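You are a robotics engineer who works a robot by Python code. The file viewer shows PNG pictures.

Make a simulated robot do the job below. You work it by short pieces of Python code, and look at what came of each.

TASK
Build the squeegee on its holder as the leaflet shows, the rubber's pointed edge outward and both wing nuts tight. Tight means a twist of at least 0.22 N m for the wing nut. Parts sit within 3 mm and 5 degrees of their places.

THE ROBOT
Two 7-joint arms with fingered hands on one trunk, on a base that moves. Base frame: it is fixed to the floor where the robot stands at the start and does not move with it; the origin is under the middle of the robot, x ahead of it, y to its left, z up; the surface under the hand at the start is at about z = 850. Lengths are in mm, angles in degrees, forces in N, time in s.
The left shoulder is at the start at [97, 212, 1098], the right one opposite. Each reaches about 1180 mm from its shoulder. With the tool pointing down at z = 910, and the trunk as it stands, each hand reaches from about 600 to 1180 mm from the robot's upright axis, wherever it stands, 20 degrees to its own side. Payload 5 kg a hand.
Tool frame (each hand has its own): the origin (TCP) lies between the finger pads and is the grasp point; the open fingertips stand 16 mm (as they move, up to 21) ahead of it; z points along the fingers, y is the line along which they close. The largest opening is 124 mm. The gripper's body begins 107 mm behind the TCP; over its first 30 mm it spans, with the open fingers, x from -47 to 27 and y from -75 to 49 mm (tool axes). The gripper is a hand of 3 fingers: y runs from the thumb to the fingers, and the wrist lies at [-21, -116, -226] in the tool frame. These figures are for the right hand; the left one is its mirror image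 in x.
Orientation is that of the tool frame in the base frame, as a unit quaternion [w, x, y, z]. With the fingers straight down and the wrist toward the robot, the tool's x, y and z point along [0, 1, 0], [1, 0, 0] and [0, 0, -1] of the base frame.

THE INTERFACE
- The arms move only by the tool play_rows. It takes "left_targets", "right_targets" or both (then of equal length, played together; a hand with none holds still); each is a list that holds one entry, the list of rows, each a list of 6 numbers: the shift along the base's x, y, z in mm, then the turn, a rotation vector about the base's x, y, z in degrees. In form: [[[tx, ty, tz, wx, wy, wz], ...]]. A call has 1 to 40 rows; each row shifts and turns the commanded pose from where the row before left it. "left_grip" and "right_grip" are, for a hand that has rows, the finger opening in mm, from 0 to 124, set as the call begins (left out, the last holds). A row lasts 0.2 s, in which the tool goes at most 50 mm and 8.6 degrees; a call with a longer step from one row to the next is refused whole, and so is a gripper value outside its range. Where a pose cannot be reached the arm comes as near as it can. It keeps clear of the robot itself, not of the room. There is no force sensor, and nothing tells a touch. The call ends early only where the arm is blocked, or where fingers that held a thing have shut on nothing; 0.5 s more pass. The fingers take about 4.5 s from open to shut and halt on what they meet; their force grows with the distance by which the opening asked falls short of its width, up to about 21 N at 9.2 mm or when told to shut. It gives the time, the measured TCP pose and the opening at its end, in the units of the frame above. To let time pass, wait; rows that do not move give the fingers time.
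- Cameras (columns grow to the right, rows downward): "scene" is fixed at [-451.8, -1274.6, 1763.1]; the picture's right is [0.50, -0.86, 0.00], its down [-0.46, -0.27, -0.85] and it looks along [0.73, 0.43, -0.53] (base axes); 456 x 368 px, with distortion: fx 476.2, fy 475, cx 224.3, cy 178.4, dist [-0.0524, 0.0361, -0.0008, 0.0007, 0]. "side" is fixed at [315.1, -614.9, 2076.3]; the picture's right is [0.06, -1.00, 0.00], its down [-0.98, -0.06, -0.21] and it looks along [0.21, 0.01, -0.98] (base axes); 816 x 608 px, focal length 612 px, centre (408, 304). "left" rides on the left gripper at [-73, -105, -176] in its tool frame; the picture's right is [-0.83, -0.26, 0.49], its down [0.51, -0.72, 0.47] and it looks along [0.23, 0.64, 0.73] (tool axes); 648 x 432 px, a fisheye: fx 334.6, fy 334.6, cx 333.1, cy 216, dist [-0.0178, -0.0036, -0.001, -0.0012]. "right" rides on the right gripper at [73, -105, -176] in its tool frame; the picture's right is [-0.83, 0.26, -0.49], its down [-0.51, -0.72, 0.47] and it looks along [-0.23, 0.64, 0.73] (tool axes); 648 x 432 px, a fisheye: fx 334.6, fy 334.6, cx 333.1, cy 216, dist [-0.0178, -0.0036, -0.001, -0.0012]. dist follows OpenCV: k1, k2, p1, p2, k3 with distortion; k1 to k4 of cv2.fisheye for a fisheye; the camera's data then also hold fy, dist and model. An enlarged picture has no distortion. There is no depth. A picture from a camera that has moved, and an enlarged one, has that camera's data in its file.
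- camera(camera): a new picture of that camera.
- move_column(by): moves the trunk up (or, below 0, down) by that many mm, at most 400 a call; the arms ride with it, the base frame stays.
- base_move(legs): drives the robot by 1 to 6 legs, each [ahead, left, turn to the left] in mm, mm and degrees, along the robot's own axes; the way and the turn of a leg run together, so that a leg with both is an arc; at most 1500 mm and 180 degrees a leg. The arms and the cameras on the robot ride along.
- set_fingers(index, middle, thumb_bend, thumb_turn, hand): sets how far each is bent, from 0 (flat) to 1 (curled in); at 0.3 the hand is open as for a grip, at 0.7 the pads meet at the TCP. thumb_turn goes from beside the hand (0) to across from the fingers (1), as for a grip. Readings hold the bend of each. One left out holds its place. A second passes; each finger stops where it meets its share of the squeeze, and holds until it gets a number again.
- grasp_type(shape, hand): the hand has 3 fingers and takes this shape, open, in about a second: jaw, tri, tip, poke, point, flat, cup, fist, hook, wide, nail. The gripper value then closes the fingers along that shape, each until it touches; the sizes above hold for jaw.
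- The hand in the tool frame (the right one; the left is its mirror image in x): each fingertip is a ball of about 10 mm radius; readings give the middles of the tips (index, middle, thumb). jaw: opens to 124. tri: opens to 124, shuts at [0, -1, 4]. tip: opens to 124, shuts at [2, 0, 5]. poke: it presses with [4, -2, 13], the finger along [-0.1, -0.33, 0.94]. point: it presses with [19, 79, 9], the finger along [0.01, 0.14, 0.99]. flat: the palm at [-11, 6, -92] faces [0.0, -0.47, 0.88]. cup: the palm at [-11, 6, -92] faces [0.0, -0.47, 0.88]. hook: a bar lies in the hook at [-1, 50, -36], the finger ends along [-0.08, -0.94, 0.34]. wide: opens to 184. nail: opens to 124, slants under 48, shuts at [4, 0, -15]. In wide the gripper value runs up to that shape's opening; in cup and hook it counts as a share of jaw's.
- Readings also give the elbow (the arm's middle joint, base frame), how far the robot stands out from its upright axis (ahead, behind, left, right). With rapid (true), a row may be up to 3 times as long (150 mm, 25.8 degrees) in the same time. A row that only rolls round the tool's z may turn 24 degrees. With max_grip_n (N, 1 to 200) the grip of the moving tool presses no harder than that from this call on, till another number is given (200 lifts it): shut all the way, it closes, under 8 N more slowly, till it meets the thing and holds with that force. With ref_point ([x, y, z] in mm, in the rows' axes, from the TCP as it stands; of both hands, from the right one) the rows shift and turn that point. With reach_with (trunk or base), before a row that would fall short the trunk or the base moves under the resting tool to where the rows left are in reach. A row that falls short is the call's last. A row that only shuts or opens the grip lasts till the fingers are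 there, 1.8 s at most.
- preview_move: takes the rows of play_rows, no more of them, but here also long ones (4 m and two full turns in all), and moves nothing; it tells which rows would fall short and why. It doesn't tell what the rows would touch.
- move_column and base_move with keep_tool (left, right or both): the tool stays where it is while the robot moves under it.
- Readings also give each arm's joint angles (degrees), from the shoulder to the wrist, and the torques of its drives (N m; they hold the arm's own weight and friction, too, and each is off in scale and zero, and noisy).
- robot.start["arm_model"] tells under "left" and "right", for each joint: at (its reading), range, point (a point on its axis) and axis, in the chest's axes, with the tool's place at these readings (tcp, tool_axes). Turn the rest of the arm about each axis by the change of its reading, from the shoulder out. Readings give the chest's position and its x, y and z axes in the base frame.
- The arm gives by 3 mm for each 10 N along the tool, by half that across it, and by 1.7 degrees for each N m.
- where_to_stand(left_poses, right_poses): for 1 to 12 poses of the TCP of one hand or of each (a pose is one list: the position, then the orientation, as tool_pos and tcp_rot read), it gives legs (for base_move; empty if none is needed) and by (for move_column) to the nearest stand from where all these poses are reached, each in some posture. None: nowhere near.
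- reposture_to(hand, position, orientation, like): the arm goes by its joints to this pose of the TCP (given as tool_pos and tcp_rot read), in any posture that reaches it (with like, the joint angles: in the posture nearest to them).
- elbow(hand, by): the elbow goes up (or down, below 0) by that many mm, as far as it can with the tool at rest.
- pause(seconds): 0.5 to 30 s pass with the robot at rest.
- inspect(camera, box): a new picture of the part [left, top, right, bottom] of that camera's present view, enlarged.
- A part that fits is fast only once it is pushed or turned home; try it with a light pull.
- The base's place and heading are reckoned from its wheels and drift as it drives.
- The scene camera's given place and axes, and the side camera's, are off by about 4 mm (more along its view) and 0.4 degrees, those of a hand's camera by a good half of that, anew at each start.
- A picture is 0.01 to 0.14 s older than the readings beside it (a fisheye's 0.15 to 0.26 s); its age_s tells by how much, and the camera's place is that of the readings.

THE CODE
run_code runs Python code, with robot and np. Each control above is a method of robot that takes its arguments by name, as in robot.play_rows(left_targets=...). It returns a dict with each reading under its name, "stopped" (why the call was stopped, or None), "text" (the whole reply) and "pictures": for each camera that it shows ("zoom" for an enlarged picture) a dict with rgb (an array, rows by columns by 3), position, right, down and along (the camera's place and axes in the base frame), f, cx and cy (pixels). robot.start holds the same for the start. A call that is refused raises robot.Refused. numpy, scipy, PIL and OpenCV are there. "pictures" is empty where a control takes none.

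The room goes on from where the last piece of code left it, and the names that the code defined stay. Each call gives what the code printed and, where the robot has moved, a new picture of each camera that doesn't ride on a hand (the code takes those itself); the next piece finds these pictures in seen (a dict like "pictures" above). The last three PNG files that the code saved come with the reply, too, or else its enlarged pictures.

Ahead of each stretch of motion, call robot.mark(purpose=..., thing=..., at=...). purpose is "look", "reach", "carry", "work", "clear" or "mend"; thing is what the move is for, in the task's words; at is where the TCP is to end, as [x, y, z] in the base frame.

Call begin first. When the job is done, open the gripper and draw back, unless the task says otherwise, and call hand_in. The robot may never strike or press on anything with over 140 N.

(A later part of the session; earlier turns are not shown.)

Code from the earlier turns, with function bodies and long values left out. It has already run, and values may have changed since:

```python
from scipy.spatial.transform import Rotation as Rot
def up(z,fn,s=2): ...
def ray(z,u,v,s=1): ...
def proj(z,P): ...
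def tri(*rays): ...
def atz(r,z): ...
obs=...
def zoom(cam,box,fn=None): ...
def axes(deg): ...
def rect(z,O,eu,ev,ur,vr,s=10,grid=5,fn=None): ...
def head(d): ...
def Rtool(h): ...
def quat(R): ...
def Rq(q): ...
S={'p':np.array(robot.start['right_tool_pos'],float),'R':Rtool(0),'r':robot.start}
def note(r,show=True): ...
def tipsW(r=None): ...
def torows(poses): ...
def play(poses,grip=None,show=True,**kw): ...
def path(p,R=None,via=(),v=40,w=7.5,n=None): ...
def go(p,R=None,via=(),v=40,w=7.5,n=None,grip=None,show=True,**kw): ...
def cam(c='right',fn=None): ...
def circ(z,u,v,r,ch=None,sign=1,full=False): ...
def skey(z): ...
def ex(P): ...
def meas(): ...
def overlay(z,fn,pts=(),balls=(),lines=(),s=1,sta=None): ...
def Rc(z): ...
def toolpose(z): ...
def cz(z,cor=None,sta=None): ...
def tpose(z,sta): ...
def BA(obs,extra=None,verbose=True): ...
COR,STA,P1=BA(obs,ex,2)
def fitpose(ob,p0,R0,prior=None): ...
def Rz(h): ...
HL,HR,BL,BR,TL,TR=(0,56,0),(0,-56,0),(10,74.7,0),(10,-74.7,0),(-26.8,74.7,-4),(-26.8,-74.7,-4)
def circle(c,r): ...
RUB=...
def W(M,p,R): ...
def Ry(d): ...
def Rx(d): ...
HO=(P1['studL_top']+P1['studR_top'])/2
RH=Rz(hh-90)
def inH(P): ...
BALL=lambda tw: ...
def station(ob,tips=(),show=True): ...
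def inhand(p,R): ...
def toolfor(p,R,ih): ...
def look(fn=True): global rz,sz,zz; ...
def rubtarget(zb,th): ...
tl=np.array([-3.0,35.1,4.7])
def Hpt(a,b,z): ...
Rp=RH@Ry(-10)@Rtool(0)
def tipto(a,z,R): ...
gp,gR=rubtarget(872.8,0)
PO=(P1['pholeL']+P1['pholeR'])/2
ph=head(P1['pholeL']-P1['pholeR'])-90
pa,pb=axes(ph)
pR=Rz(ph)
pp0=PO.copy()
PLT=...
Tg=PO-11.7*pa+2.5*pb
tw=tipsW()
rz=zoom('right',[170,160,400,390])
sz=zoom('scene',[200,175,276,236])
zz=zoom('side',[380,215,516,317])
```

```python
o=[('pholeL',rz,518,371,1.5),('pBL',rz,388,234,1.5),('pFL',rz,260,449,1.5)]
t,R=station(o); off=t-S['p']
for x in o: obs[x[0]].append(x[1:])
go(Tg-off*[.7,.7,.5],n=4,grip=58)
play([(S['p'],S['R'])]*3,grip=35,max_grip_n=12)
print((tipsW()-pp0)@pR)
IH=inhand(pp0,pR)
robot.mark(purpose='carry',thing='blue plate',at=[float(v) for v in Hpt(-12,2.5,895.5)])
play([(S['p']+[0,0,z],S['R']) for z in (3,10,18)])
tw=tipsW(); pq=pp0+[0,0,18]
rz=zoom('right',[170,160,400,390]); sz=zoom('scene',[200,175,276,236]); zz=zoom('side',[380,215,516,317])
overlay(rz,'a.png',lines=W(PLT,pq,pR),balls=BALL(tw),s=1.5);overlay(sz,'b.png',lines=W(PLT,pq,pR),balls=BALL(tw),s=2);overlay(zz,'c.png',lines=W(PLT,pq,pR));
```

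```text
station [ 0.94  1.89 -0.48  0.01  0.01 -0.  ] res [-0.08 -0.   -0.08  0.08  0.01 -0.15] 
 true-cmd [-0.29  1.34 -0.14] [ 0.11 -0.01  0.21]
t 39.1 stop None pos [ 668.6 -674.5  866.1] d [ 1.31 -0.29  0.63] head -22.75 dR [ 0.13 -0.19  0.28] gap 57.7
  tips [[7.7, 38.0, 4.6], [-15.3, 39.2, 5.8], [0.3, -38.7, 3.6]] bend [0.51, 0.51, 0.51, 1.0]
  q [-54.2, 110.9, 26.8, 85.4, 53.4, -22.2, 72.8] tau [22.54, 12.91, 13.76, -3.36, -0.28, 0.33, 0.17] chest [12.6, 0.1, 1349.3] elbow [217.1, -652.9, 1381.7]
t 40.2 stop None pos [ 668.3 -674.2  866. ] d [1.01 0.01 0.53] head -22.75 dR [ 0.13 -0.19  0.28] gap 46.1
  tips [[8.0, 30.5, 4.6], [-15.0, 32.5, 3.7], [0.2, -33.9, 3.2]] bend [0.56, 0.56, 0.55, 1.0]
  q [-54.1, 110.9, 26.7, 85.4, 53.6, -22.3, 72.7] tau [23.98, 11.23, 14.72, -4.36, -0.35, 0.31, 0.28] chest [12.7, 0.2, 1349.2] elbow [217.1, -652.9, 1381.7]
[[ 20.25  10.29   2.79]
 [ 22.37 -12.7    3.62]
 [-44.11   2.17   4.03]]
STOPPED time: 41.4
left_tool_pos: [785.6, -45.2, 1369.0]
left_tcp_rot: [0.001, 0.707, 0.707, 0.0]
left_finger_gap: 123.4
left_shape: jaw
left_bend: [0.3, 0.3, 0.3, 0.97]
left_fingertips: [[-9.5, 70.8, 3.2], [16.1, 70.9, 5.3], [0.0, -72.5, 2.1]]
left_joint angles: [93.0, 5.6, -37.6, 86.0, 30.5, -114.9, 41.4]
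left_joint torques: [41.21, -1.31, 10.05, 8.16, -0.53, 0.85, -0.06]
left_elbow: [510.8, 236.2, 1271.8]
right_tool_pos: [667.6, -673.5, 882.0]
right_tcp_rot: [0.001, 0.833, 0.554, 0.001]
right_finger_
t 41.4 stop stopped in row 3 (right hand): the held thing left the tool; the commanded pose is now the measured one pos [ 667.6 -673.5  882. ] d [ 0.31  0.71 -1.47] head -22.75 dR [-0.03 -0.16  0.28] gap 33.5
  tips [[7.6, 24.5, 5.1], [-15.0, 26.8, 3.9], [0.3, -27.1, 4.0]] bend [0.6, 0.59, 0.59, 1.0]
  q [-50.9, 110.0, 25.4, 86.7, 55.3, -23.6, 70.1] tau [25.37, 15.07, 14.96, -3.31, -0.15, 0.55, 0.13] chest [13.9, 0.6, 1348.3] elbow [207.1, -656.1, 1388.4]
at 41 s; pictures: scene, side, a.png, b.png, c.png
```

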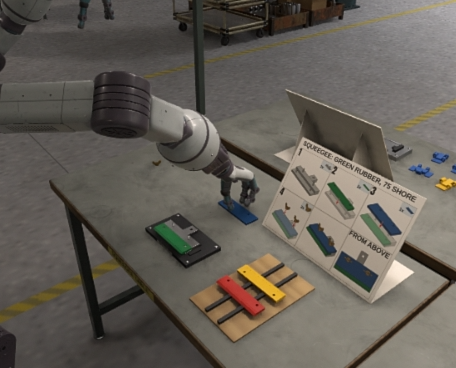

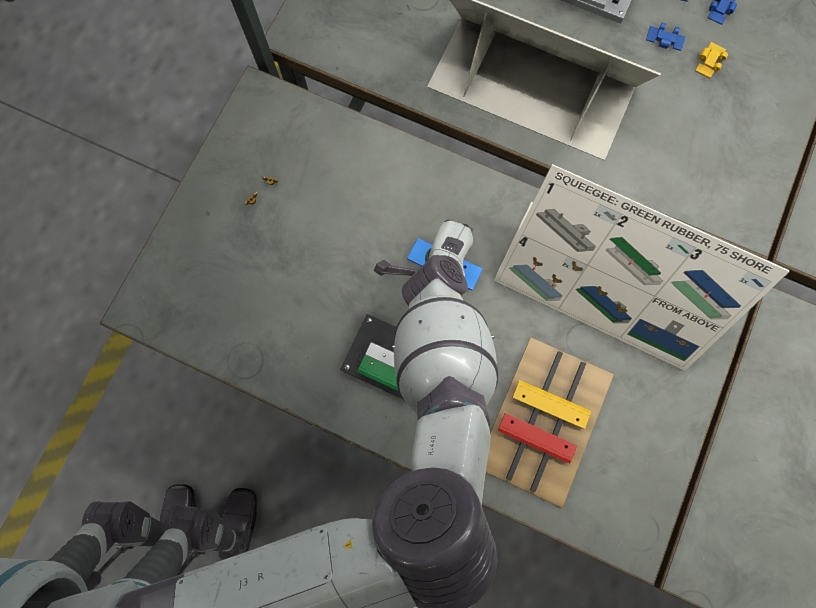

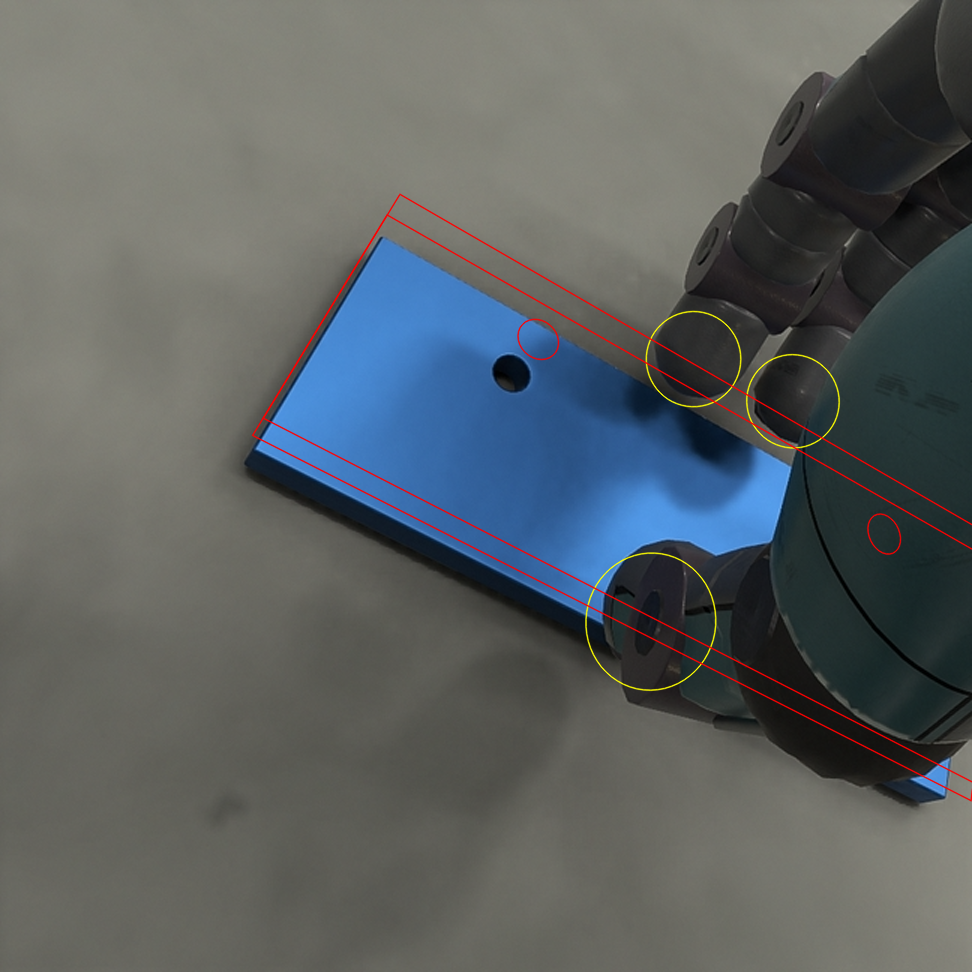

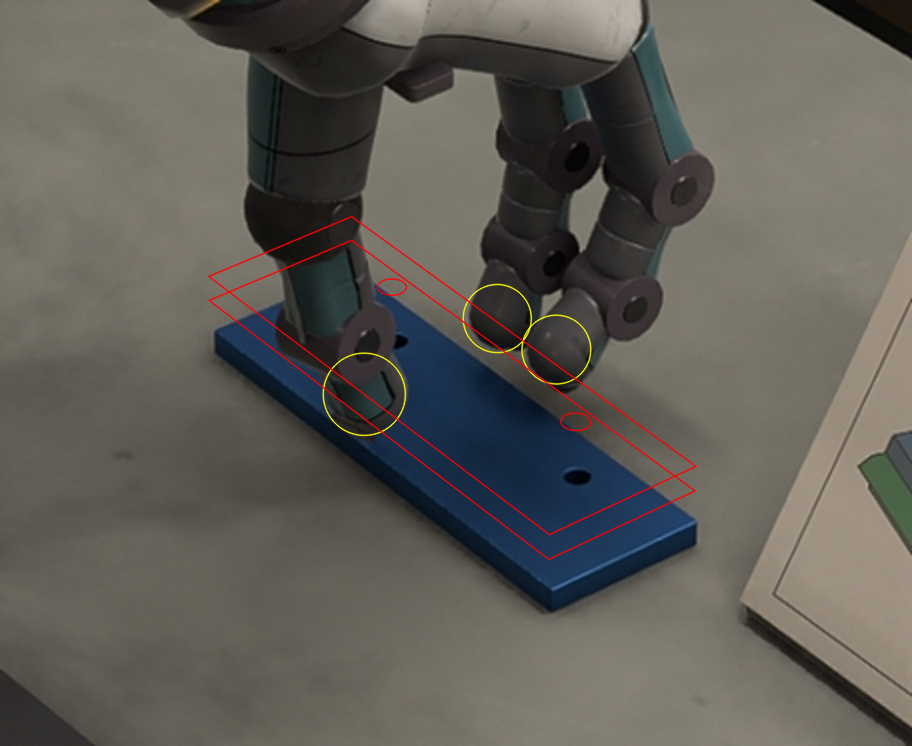

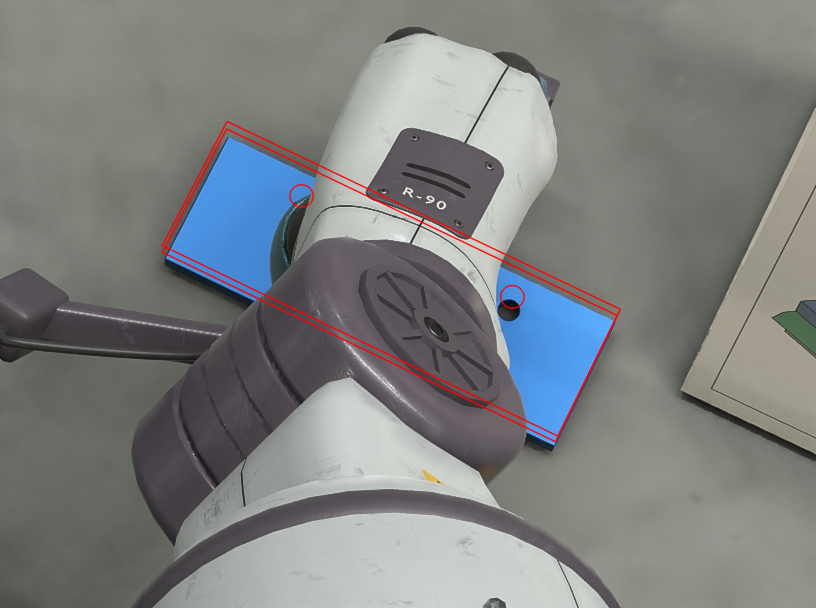

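```python
S['p'],S['R']=meas()
robot.mark(purpose='mend',thing='blue plate',at=[float(v) for v in Tg])
note(robot.grasp_type(shape='nail',hand='right'))
play([(S['p'],S['R'])]*2,grip=62)
tw=tipsW(); print((tw-pp0)@pR)
rz=zoom('right',[230,170,430,370]); sz=zoom('scene',[200,170,276,231])
overlay(rz,'a.png',balls=BALL(tw),s=1.5);overlay(sz,'b.png',s=2.5);
```

```text
t 42.3 stop None pos [ 667.4 -673.4  882.2] d [-0.2  0.1  0.2] head -22.75 dR [0. 0. 0.] gap 115.5
  tips [[-0.1, 68.3, 4.1], [-12.7, -5.1, -52.7], [0.3, -69.0, 3.3]] bend [0.31, 0.91, 0.33, 0.97]
  q [-50.9, 110.0, 25.4, 86.7, 55.4, -23.6, 70.1] tau [24.87, 15.21, 17.34, -4.32, -0.31, 0.68, 0.16] chest [13.7, 0.6, 1348.3] elbow [209.3, -655.2, 1388.2]
t 44.5 stop None pos [ 667.4 -673.4  882. ] d [-0.2  0.1  0. ] head -22.75 dR [0. 0. 0.] gap 63.2
  tips [[0.8, 40.3, -3.3], [-13.1, -3.4, -56.0], [0.4, -42.3, -2.7]] bend [0.53, 0.93, 0.48, 1.0]
  q [-50.9, 110.0, 25.4, 86.7, 55.4, -23.6, 70.1] tau [25.53, 14.75, 16.06, -4.47, -0.34, 0.81, 0.25] chest [13.7, 0.6, 1348.3] elbow [209.3, -655.2, 1388.2]
[[ 28.93   3.5   26.71]
 [-14.85 -10.64  79.28]
 [-53.67   2.7   25.88]]
at 44 s; pictures: scene, side, a.png, b.png
```

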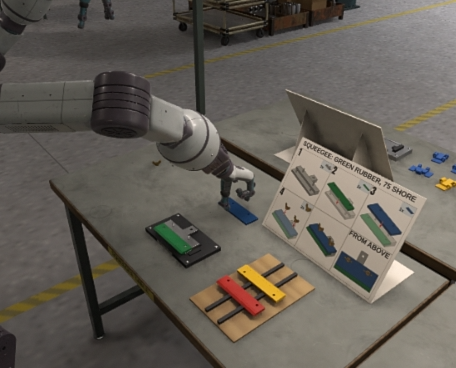

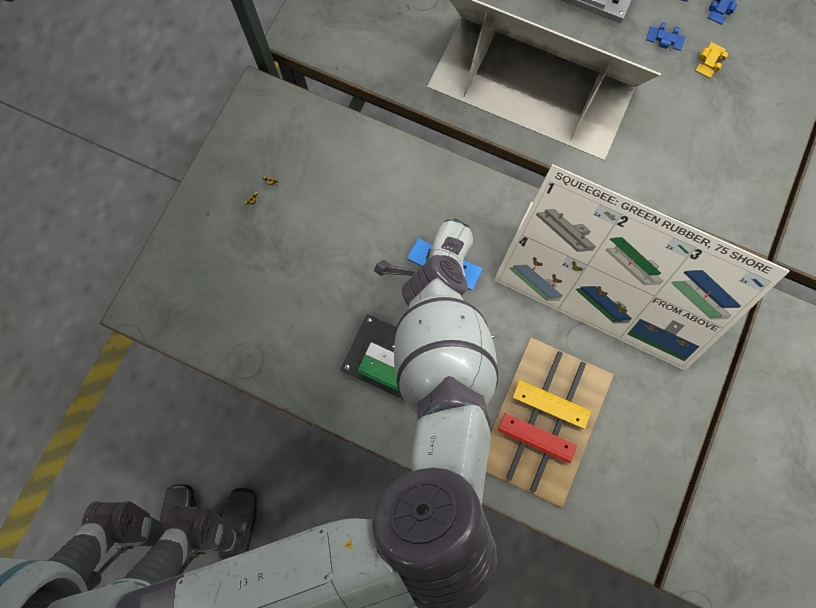

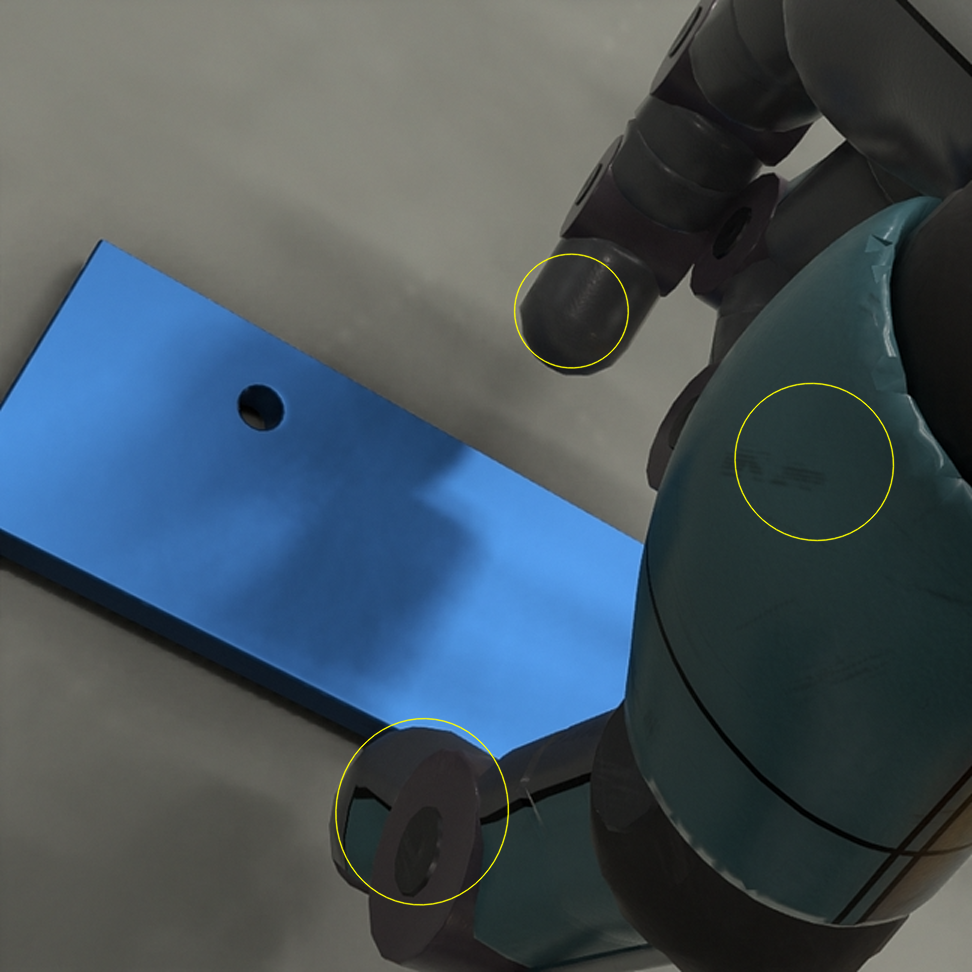

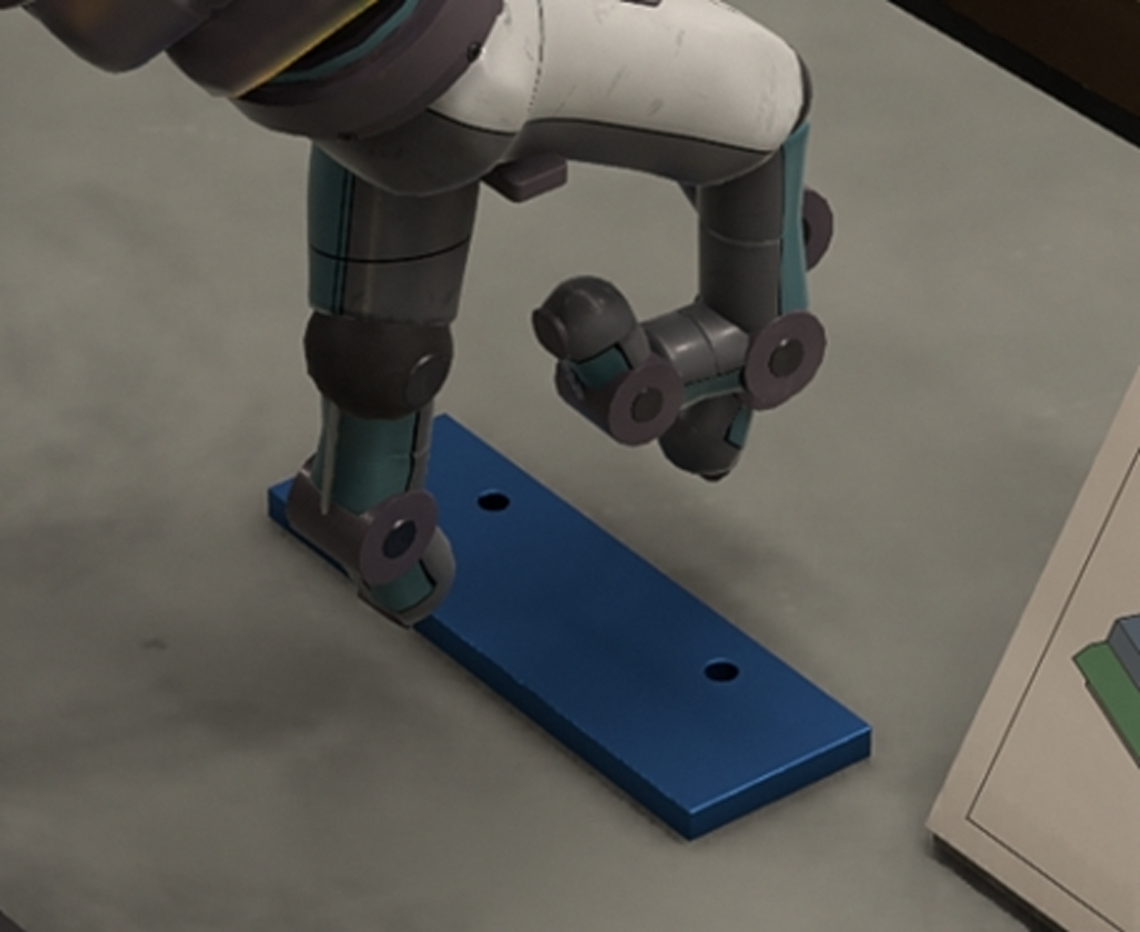

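```python
def zat(camn,P,half):
    p=robot.camera(camera=camn)['pictures'][camn]; d=np.array(P)-p['position']; v=np.array([d@p['right'],d@p['down'],d@p['along']])
    if p.get('model')=='fisheye':
        th=np.arctan2(np.hypot(v[0],v[1]),v[2]); k=p['dist']; td=th*(1+k[0]*th**2+k[1]*th**4+k[2]*th**6+k[3]*th**8); u=v[:2]/np.hypot(v[0],v[1])*td*p['f']+[p['cx'],p['cy']]
    else: u=v[:2]/v[2]*p['f']+[p['cx'],p['cy']]
    return zoom(camn,[u[0]-half,u[1]-half,u[0]+half,u[1]+half])
a=zat('scene',(tw[0]+tw[2])/2+[0,0,15],22); up(a,'a.png')
r=S['r']; tl_=np.array(r['left_tool_pos'])+np.array(r['left_fingertips'])@Rq(r['left_tcp_rot']).T
b=zat('left',tl_[2],38); up(b,'b.png',1)
c=zoom('side',[0,85,60,145]); up(c,'c.png',1)
```

```text
at 44 s; pictures: a.png, b.png, c.png
```

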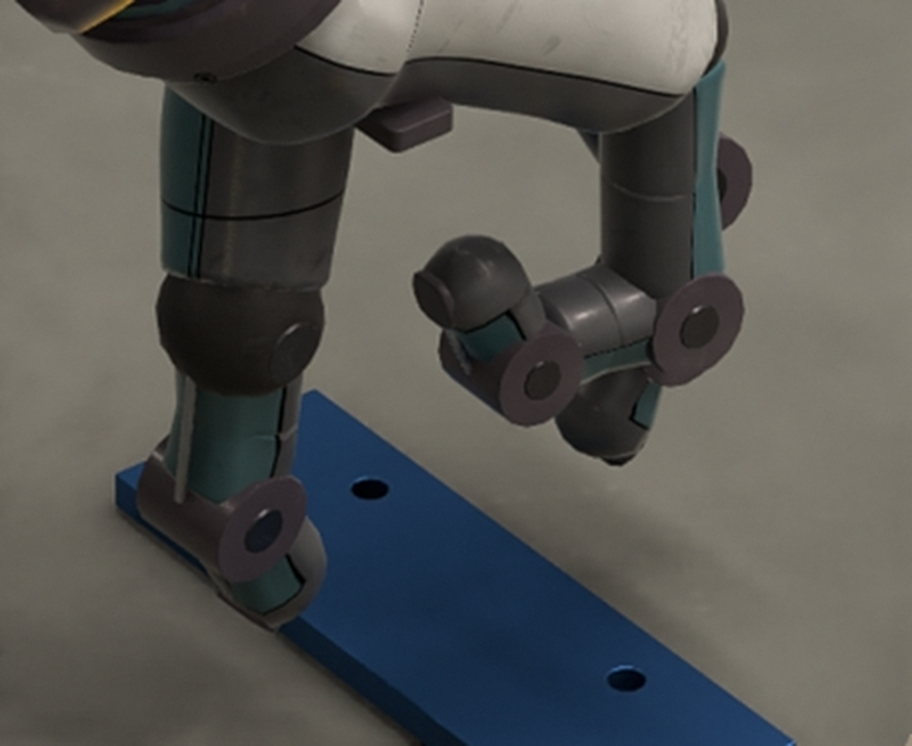

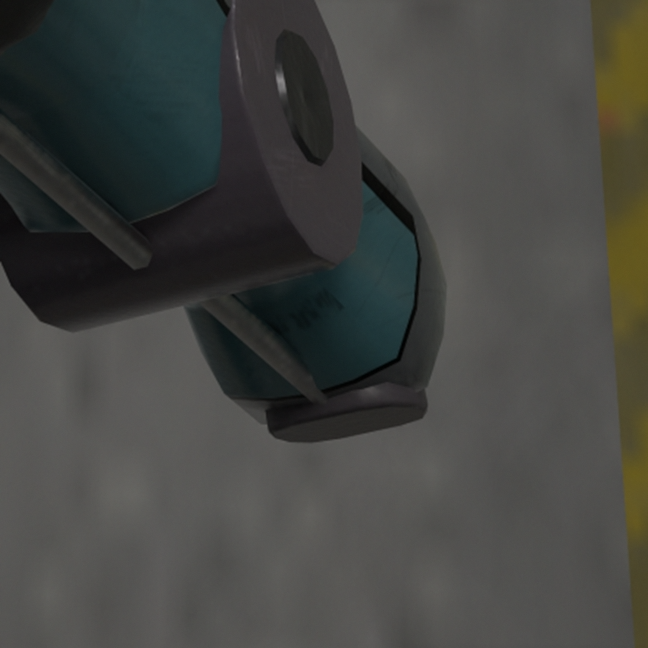

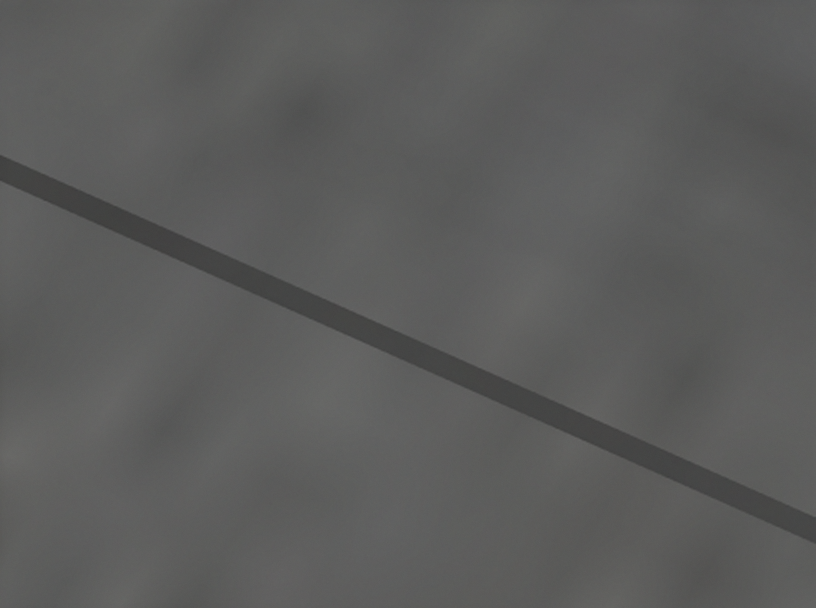

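```python
PH_L,PH_R,P_BL,P_BR,P_FL,P_FR=(0,39.85,0),(0,-39.85,0),(12.7,74.5,-.5),(12.7,-74.5,-.5),(-36.6,74.5,-.5),(-36.6,-74.5,-.5)
zz=zoom('side',[380,215,516,317])
flat=lambda p,R:np.array([(p[2]-858.75)*3,R[2,0]*300,R[2,1]*300])
pp0,pR=fitpose([(PH_L,sz,*circ(sz,197.5,200.5,5.5,2),1),(PH_R,sz,*circ(sz,288.7,268,5.5,2),1),(PH_R,zz,*circ(zz,510,310,11,2),1),(P_FL,zz,165.5,258,1),(P_BR,zz,615,322,1)],pp0,pR,flat)
ph=head(pR[:,0]);pa,pb=axes(ph);print(pp0,ph)
Wp=lambda m:pp0+pR@np.array(m)
t,R=station([(Wp(PH_L),rz,261,408,1.5),(Wp(P_BL),rz,104,240,1.5)]); off=t-S['p']
Tn=pp0-11.5*pa-1.0*pb; Tn[2]=860
go(Tn-off,Rtool(ph-.2),n=5,grip=56)
tw=tipsW(); print((tw-pp0)@pR)
rz=zoom('right',[230,170,430,370]); sz=zoom('scene',[200,170,276,231])
overlay(rz,'a.png',balls=BALL(tw),s=1.5);overlay(sz,'b.png',s=2.5);
```

```text
fit res mm [ 0.01 -0.17 -0.2  -0.26  0.1  -0.08  0.07  0.1   0.1   0.13 -0.11 -0.    0.01]
[ 677.26 -680.86  858.71] -23.140054040779166
station [ 0.14  0.82 -0.02 -0.    0.01  0.03] res [ 0.18 -0.1  -0.23  0.08] 
 true-cmd [-0.07  0.14  0.7 ] [0.06 0.21 0.01]
t 45.9 stop None pos [ 666.5 -678.7  860.3] d [ 0.14 -1.3   1.  ] head -23.16 dR [ 0.16 -0.03  0.18] gap 56.4
  tips [[1.5, 37.1, -8.0], [-12.6, -4.7, -57.4], [1.9, -38.3, -9.2]] bend [0.57, 0.93, 0.43, 1.0]
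  q [-55.1, 110.9, 27.0, 84.8, 52.7, -21.9, 73.8] tau [25.8, 12.9, 16.09, -3.05, -0.54, 0.48, 0.16] chest [13.6, 0.6, 1348.3] elbow [219.3, -654.7, 1374.8]
[[ 26.36  -0.77   9.57]
 [-15.41 -14.99  58.95]
 [-49.04  -0.35  10.81]]
at 46 s; pictures: scene, side, a.png, b.png
```

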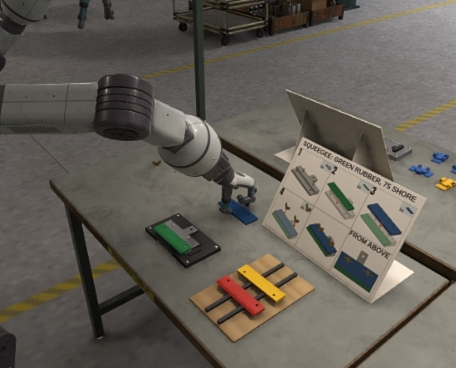

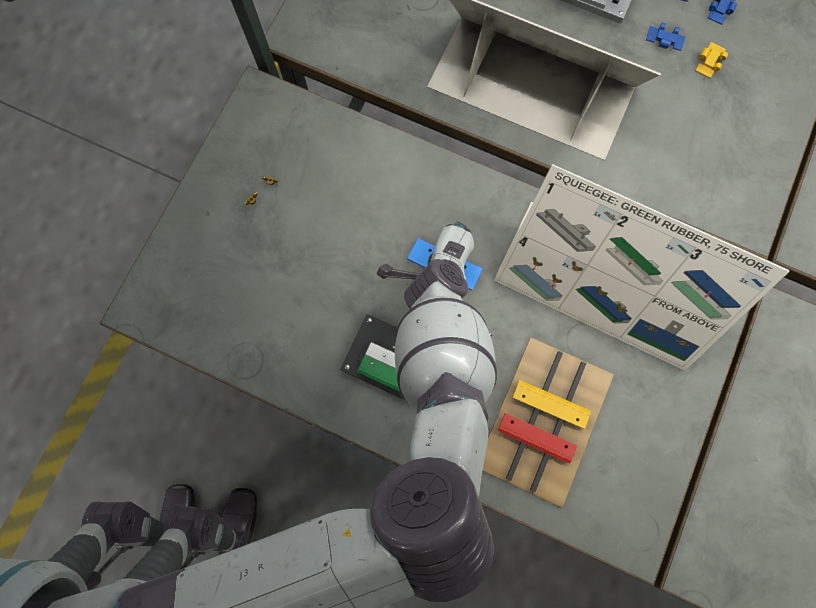

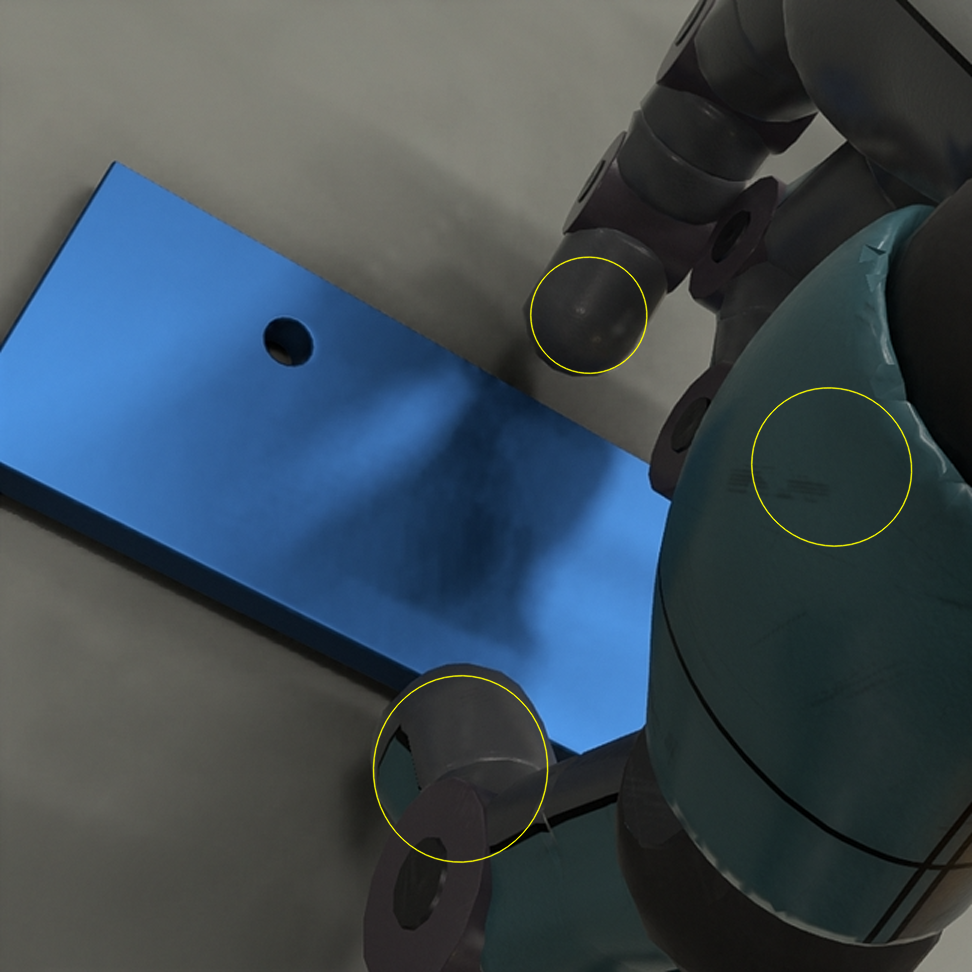

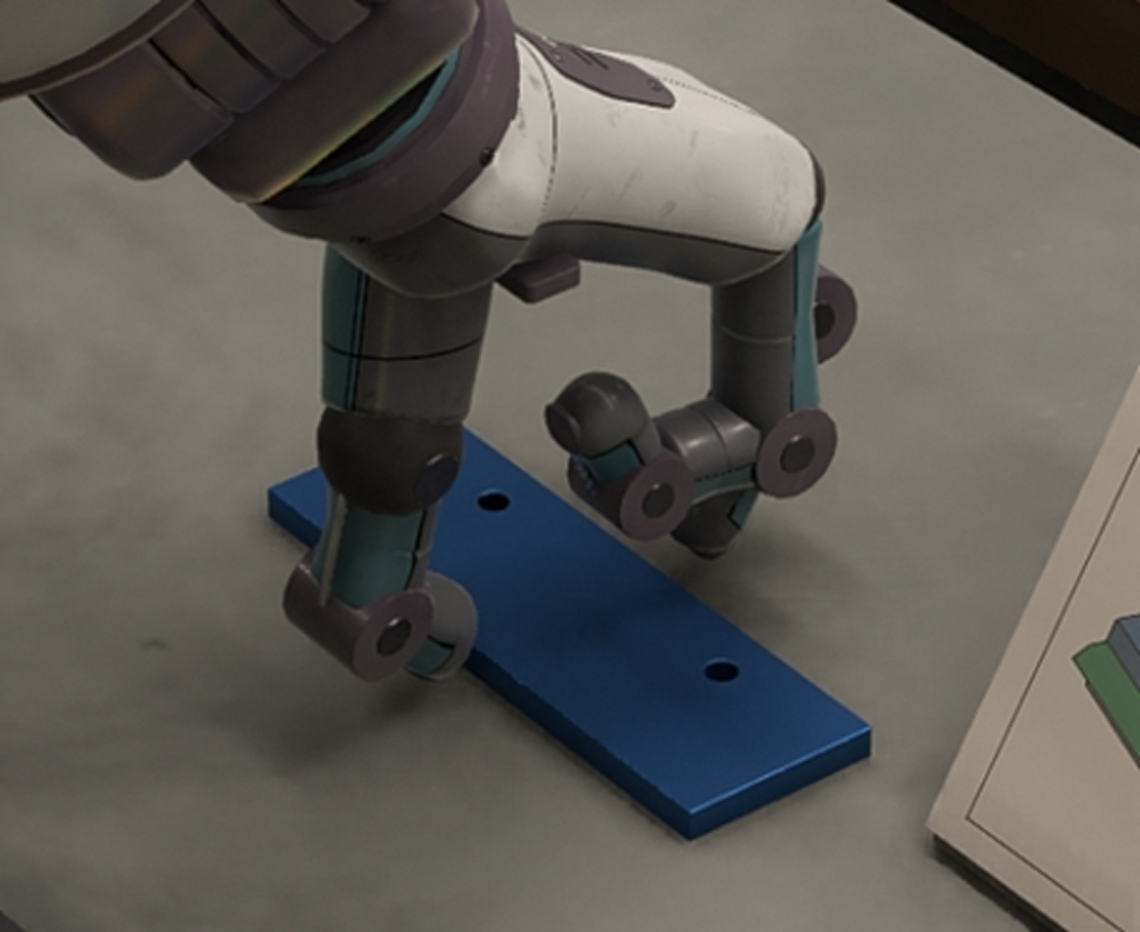

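```python
go(S['p']+[0,0,-7.5],n=2)
tw=tipsW(); print((tw-pp0)@pR)
rz=zoom('right',[230,170,430,370]); sz=zoom('scene',[200,170,276,231])
q=proj(cz(rz),Wp(PH_L))[0]; c=circ(rz,*q,16,2,full=True); print(q,c)
station([(Wp(PH_L),rz,c[0],c[1],1)])
overlay(rz,'a.png',balls=BALL(tw),s=1.5);overlay(sz,'b.png',s=2.5);
```

```text
t 46.7 stop None pos [ 666.9 -677.6  853.4] d [ 0.54 -0.2   1.6 ] head -23.10 dR [ 0.06 -0.1   0.24] gap 55.6
  tips [[2.7, 38.7, -7.8], [-12.6, -4.7, -57.4], [1.8, -39.0, -9.1]] bend [0.57, 0.93, 0.43, 1.0]
  q [-55.2, 111.8, 25.6, 84.5, 50.9, -20.8, 76.7] tau [25.09, 11.54, 13.79, -3.76, -0.54, 0.51, 0.37] chest [13.8, 1.1, 1347.9] elbow [226.0, -648.3, 1378.2]
[[ 27.88   1.65   2.53]
 [-15.56 -13.77  52.06]
 [-49.82   0.69   3.75]]
[205.2 214.6] (208.63929748535156, 216.8330078125, 30.010730743408203, 36.2161750793457)
station [ 0.42  0.7  -0.08 -0.    0.    0.  ] res [-0.05 -0.03] 
 true-cmd [0.14 0.76 2.35] [ 0.09 -0.06  0.2 ]
at 47 s; pictures: scene, side, a.png, b.png
```

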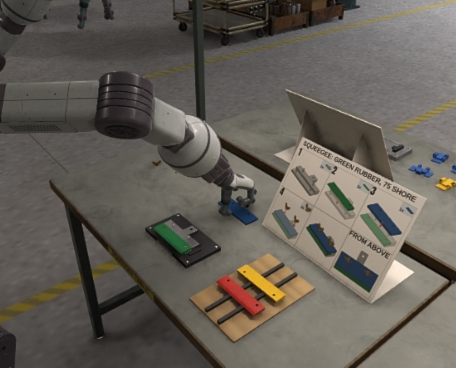

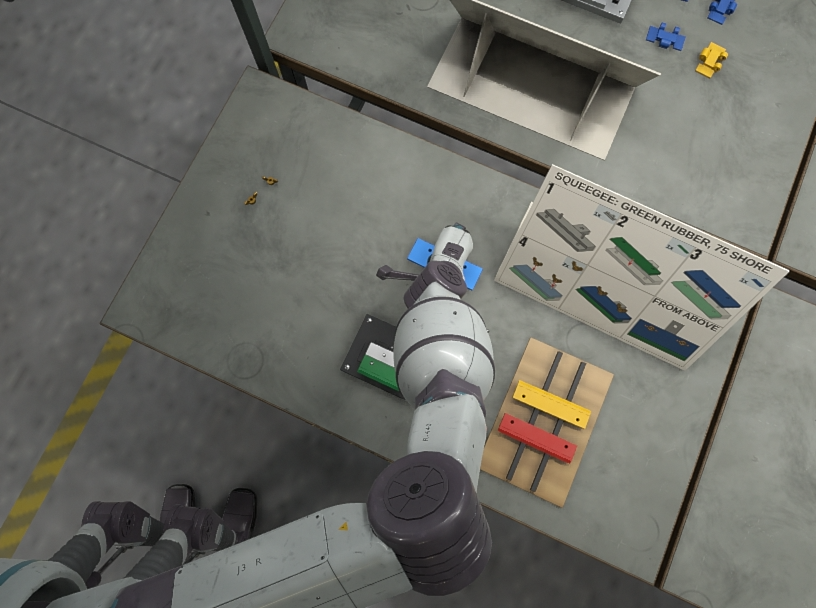

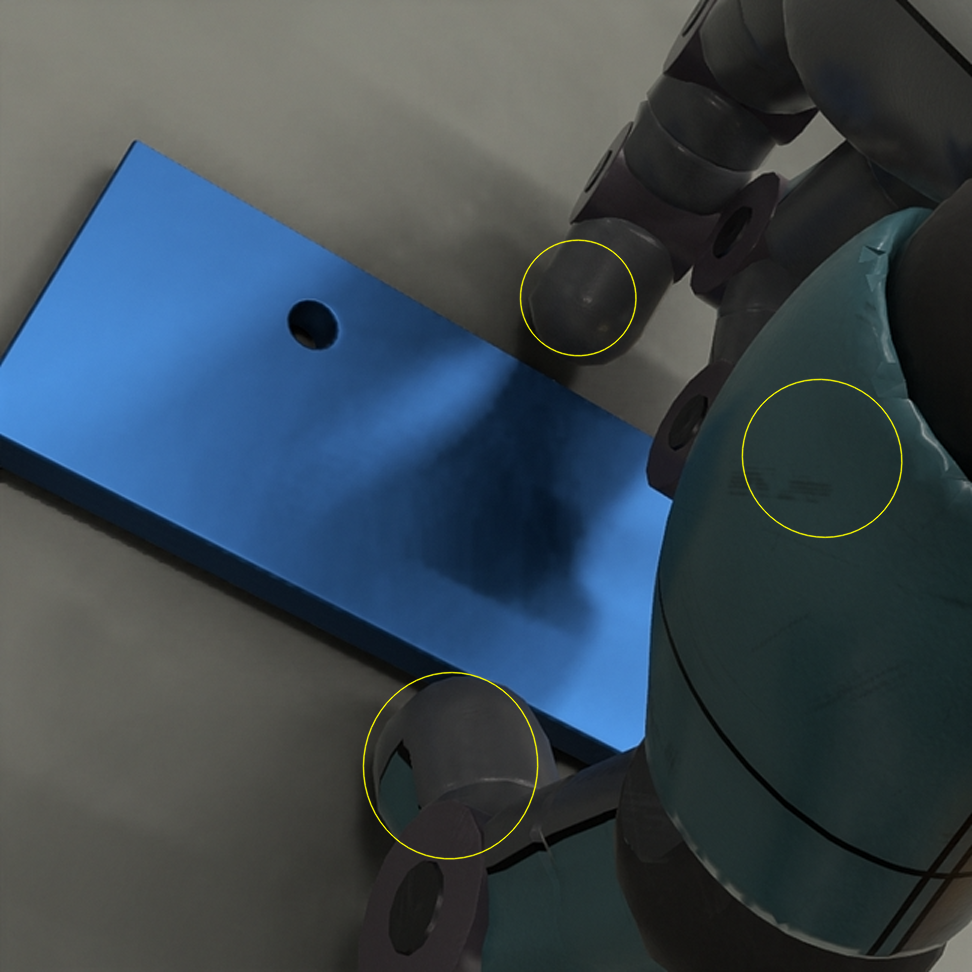

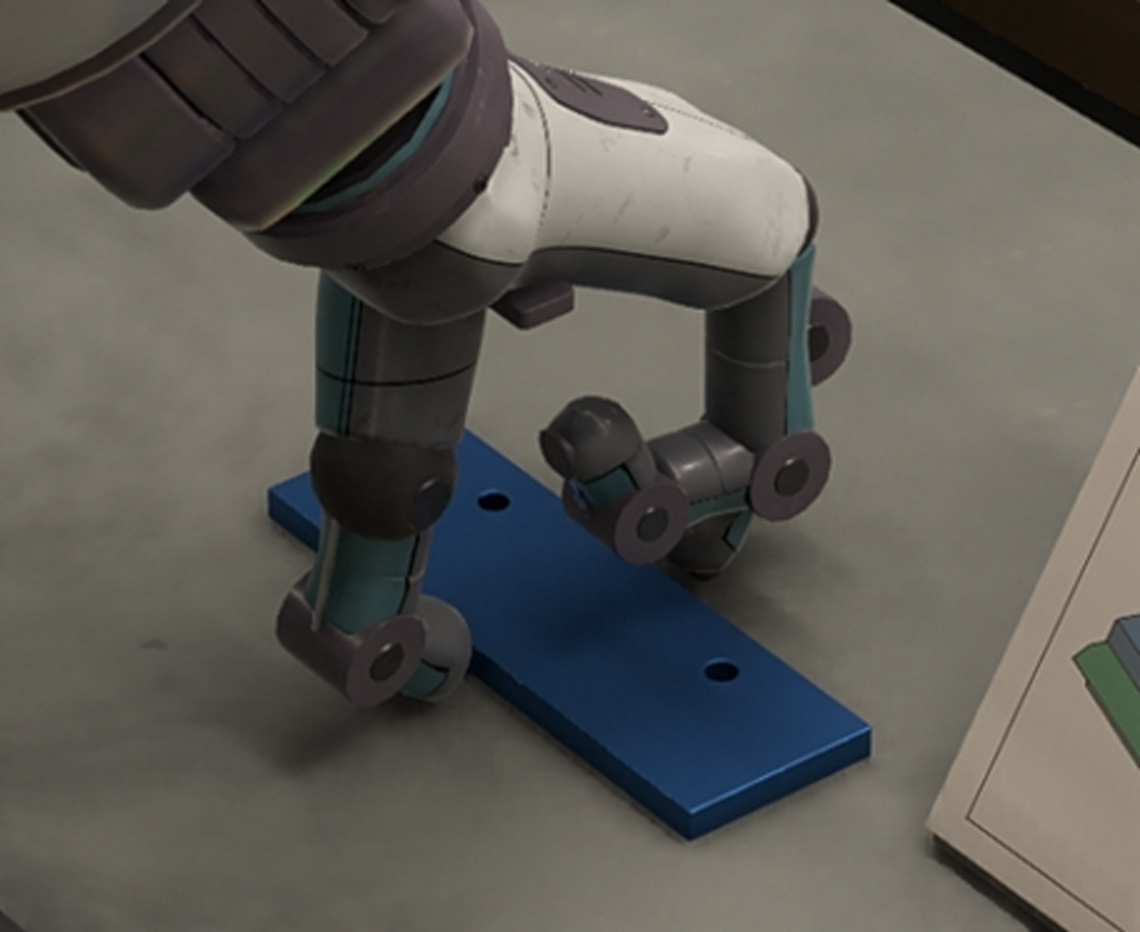

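```python
play([(S['p']+[0,0,-3]-0.4*pb,S['R']),(S['p']+[0,0,-6.5]-0.8*pb,S['R'])],grip=51)
print((tipsW()-pp0)@pR)
play([(S['p']+[0,0,-2],S['R'])]*5,grip=30,max_grip_n=12)
tw=tipsW(); print((tw-pp0)@pR)
rz=zoom('right',[230,170,430,370]); sz=zoom('scene',[200,170,276,231])
overlay(rz,'a.png',balls=BALL(tw),s=1.5);overlay(sz,'b.png',lines=W(PLT,pp0,pR),s=2.5);
```

```text
t 47.5 stop None pos [ 667.5 -678.2  849.7] d [ 1.45 -0.06  4.4 ] head -23.10 dR [-0.07 -0.32  0.24] gap 52.7
  tips [[3.2, 31.9, -11.3], [-13.3, -3.7, -61.6], [1.8, -33.6, -11.8]] bend [0.64, 0.96, 0.44, 1.0]
  q [-56.1, 112.0, 26.0, 84.1, 50.3, -20.4, 77.4] tau [21.69, 10.69, 12.98, -3.43, -0.23, 0.01, 0.22] chest [13.8, 0.9, 1348.5] elbow [230.6, -651.3, 1376.8]
[[ 21.82   1.82   2.47]
 [-14.05 -14.76  52.55]
 [-43.69   0.38   2.6 ]]
t 48.6 stop None pos [ 667.  -677.9  847.2] d [0.95 0.24 3.9 ] head -23.10 dR [-0.   -0.41  0.24] gap 49.7
  tips [[3.5, 32.4, -13.0], [-13.0, -4.5, -63.0], [1.8, -33.9, -14.1]] bend [0.65, 0.97, 0.45, 1.0]
  q [-56.7, 112.0, 26.6, 83.9, 49.6, -20.3, 78.1] tau [21.73, 10.99, 12.17, -3.26, -0.25, 0.11, 0.24] chest [13.8, 0.8, 1348.4] elbow [225.4, -647.8, 1372.1]
[[ 21.71   2.18   1.71]
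 [-15.51 -14.48  51.42]
 [-44.59   0.43   2.36]]
at 49 s; pictures: scene, side, a.png, b.png
```

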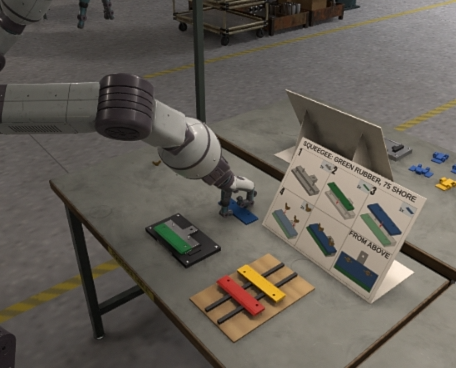

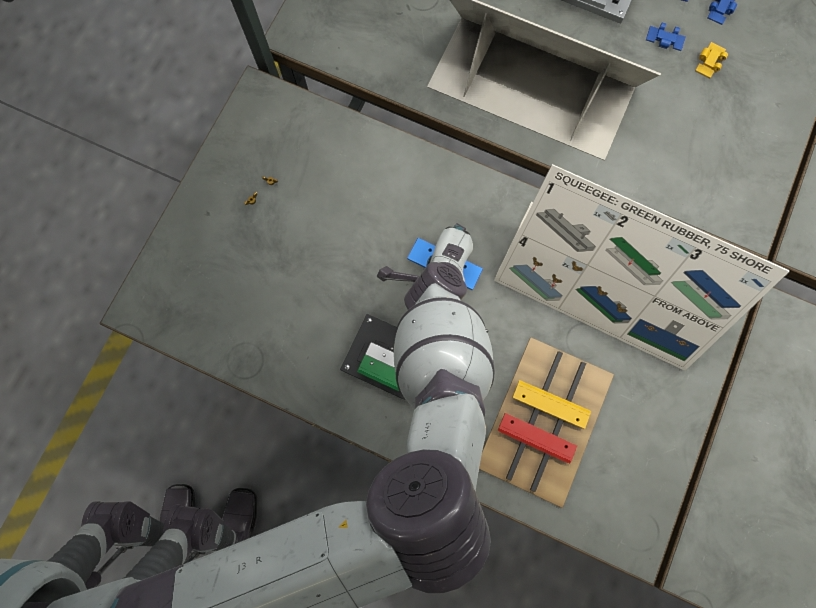

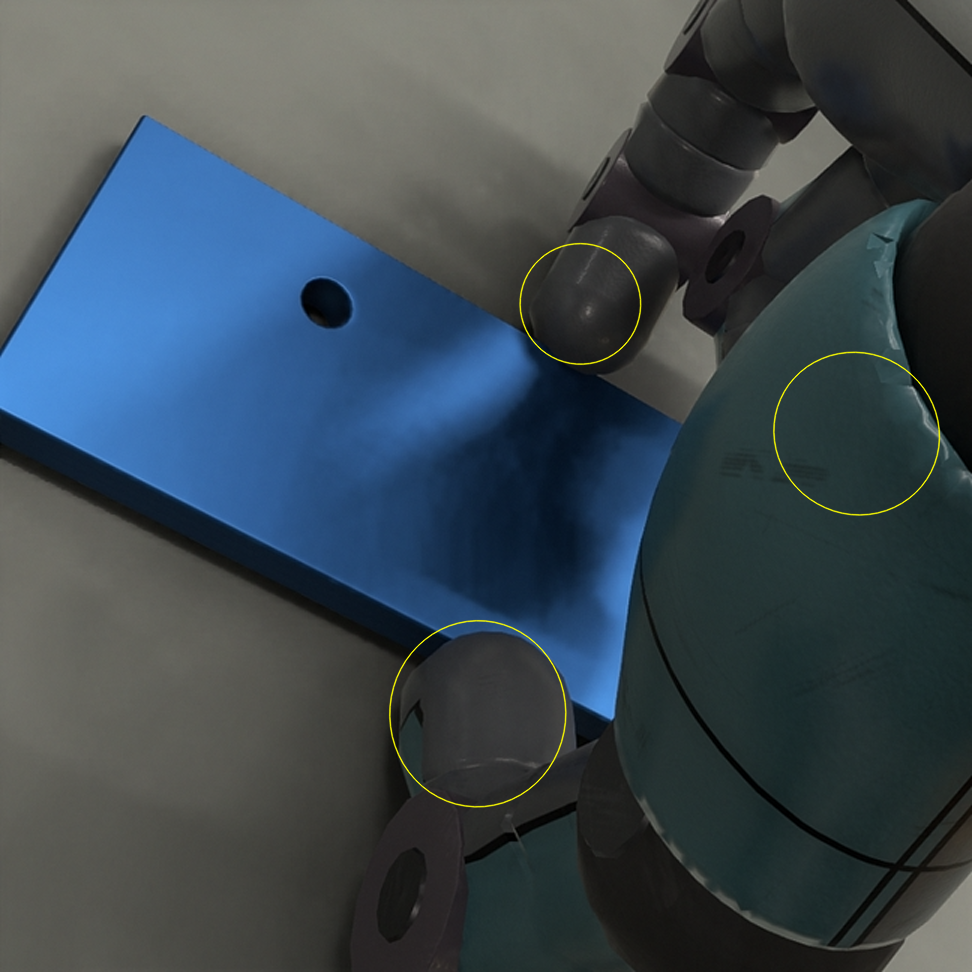

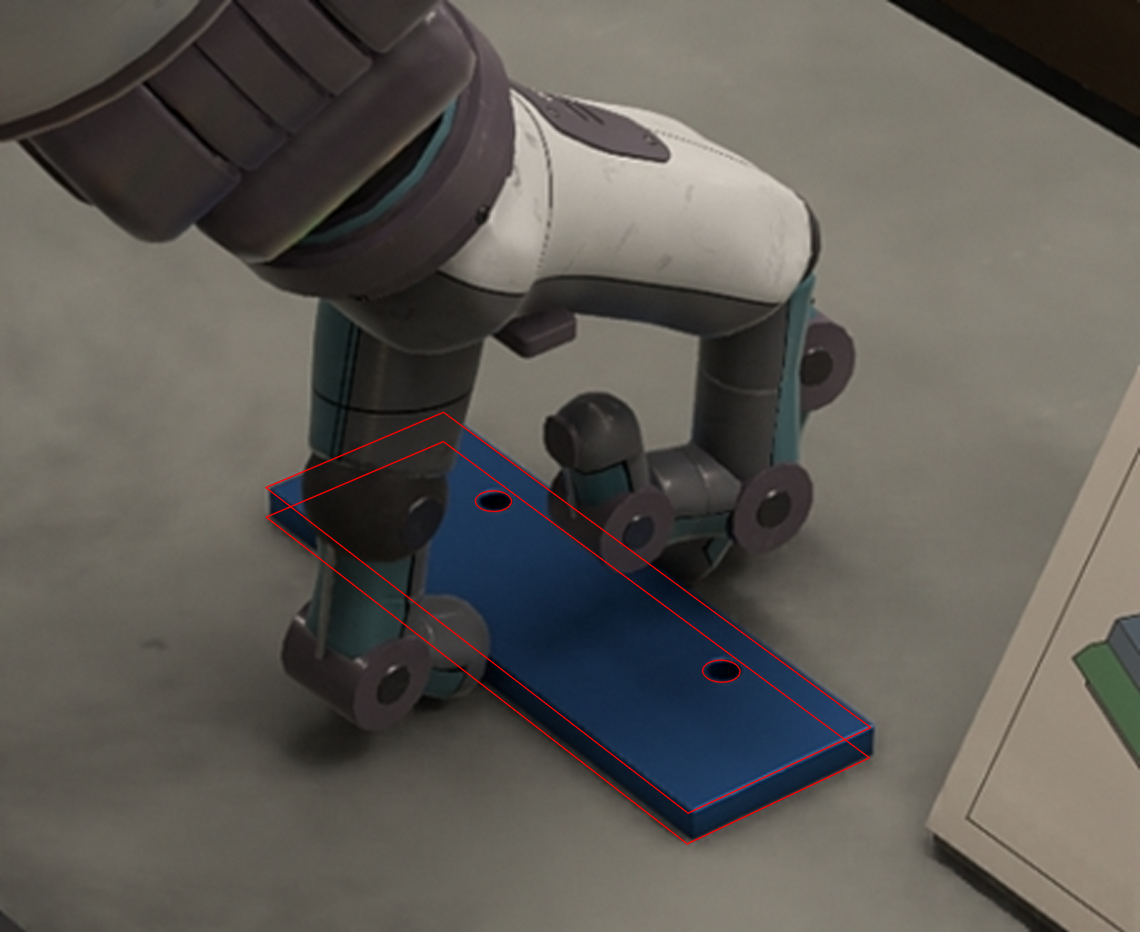

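```python
robot.mark(purpose='carry',thing='blue plate',at=[float(v) for v in Hpt(-12,-1.5,878)])
IH=inhand(pp0-[0,0,3.3],pR)
r=play([(S['p']+[0,0,z],S['R']) for z in (4,10,17)])
if r['stopped']: S['p'],S['R']=meas()
tw=tipsW(); pq=S['p']+S['R']@IH[0]
rz=zoom('right',[170,160,400,390]); sz=zoom('scene',[200,170,276,231]); zz=zoom('side',[380,215,516,317])
overlay(rz,'a.png',lines=W(PLT,pq,pR),s=1.5);overlay(sz,'b.png',lines=W(PLT,pq,pR),s=2.5);overlay(zz,'c.png',lines=W(PLT,pq,pR));
```

```text
STOPPED time: 49.7
left_tool_pos: [785.5, -45.1, 1368.9]
left_tcp_rot: [0.001, 0.707, 0.707, 0.0]
left_finger_gap: 123.4
left_shape: jaw
left_bend: [0.3, 0.3, 0.3, 0.97]
left_fingertips: [[-9.5, 70.8, 3.2], [16.1, 70.9, 5.3], [0.0, -72.5, 2.1]]
left_joint angles: [93.1, 5.6, -37.6, 86.0, 30.5, -115.0, 41.4]
left_joint torques: [41.04, -0.74, 8.09, 9.03, -0.56, 0.88, -0.11]
left_elbow: [505.6, 237.4, 1269.4]
right_tool_pos: [666.5, -679.0, 860.0]
right_tcp_rot: [0.001, 0.834, 0.551, 0.002]
right_finger_g
t 49.7 stop stopped in row 3 (right hand): the held thing left the tool; the commanded pose is now the measured one pos [ 666.5 -679.   860. ] d [ 0.45 -0.86 -0.3 ] head -23.10 dR [ 0.03 -0.25  0.24] gap 40.9
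  tips [[3.6, 28.2, -16.3], [-13.0, -4.5, -63.0], [2.8, -28.8, -17.0]] bend [0.7, 0.97, 0.5, 1.0]
  q [-53.4, 111.5, 24.5, 85.0, 52.2, -21.1, 75.3] tau [26.42, 13.24, 15.2, -5.03, -0.13, 0.39, 0.26] chest [14.8, 0.7, 1348.3] elbow [221.9, -647.6, 1383.9]
at 50 s; pictures: scene, side, a.png, b.png, c.png
```

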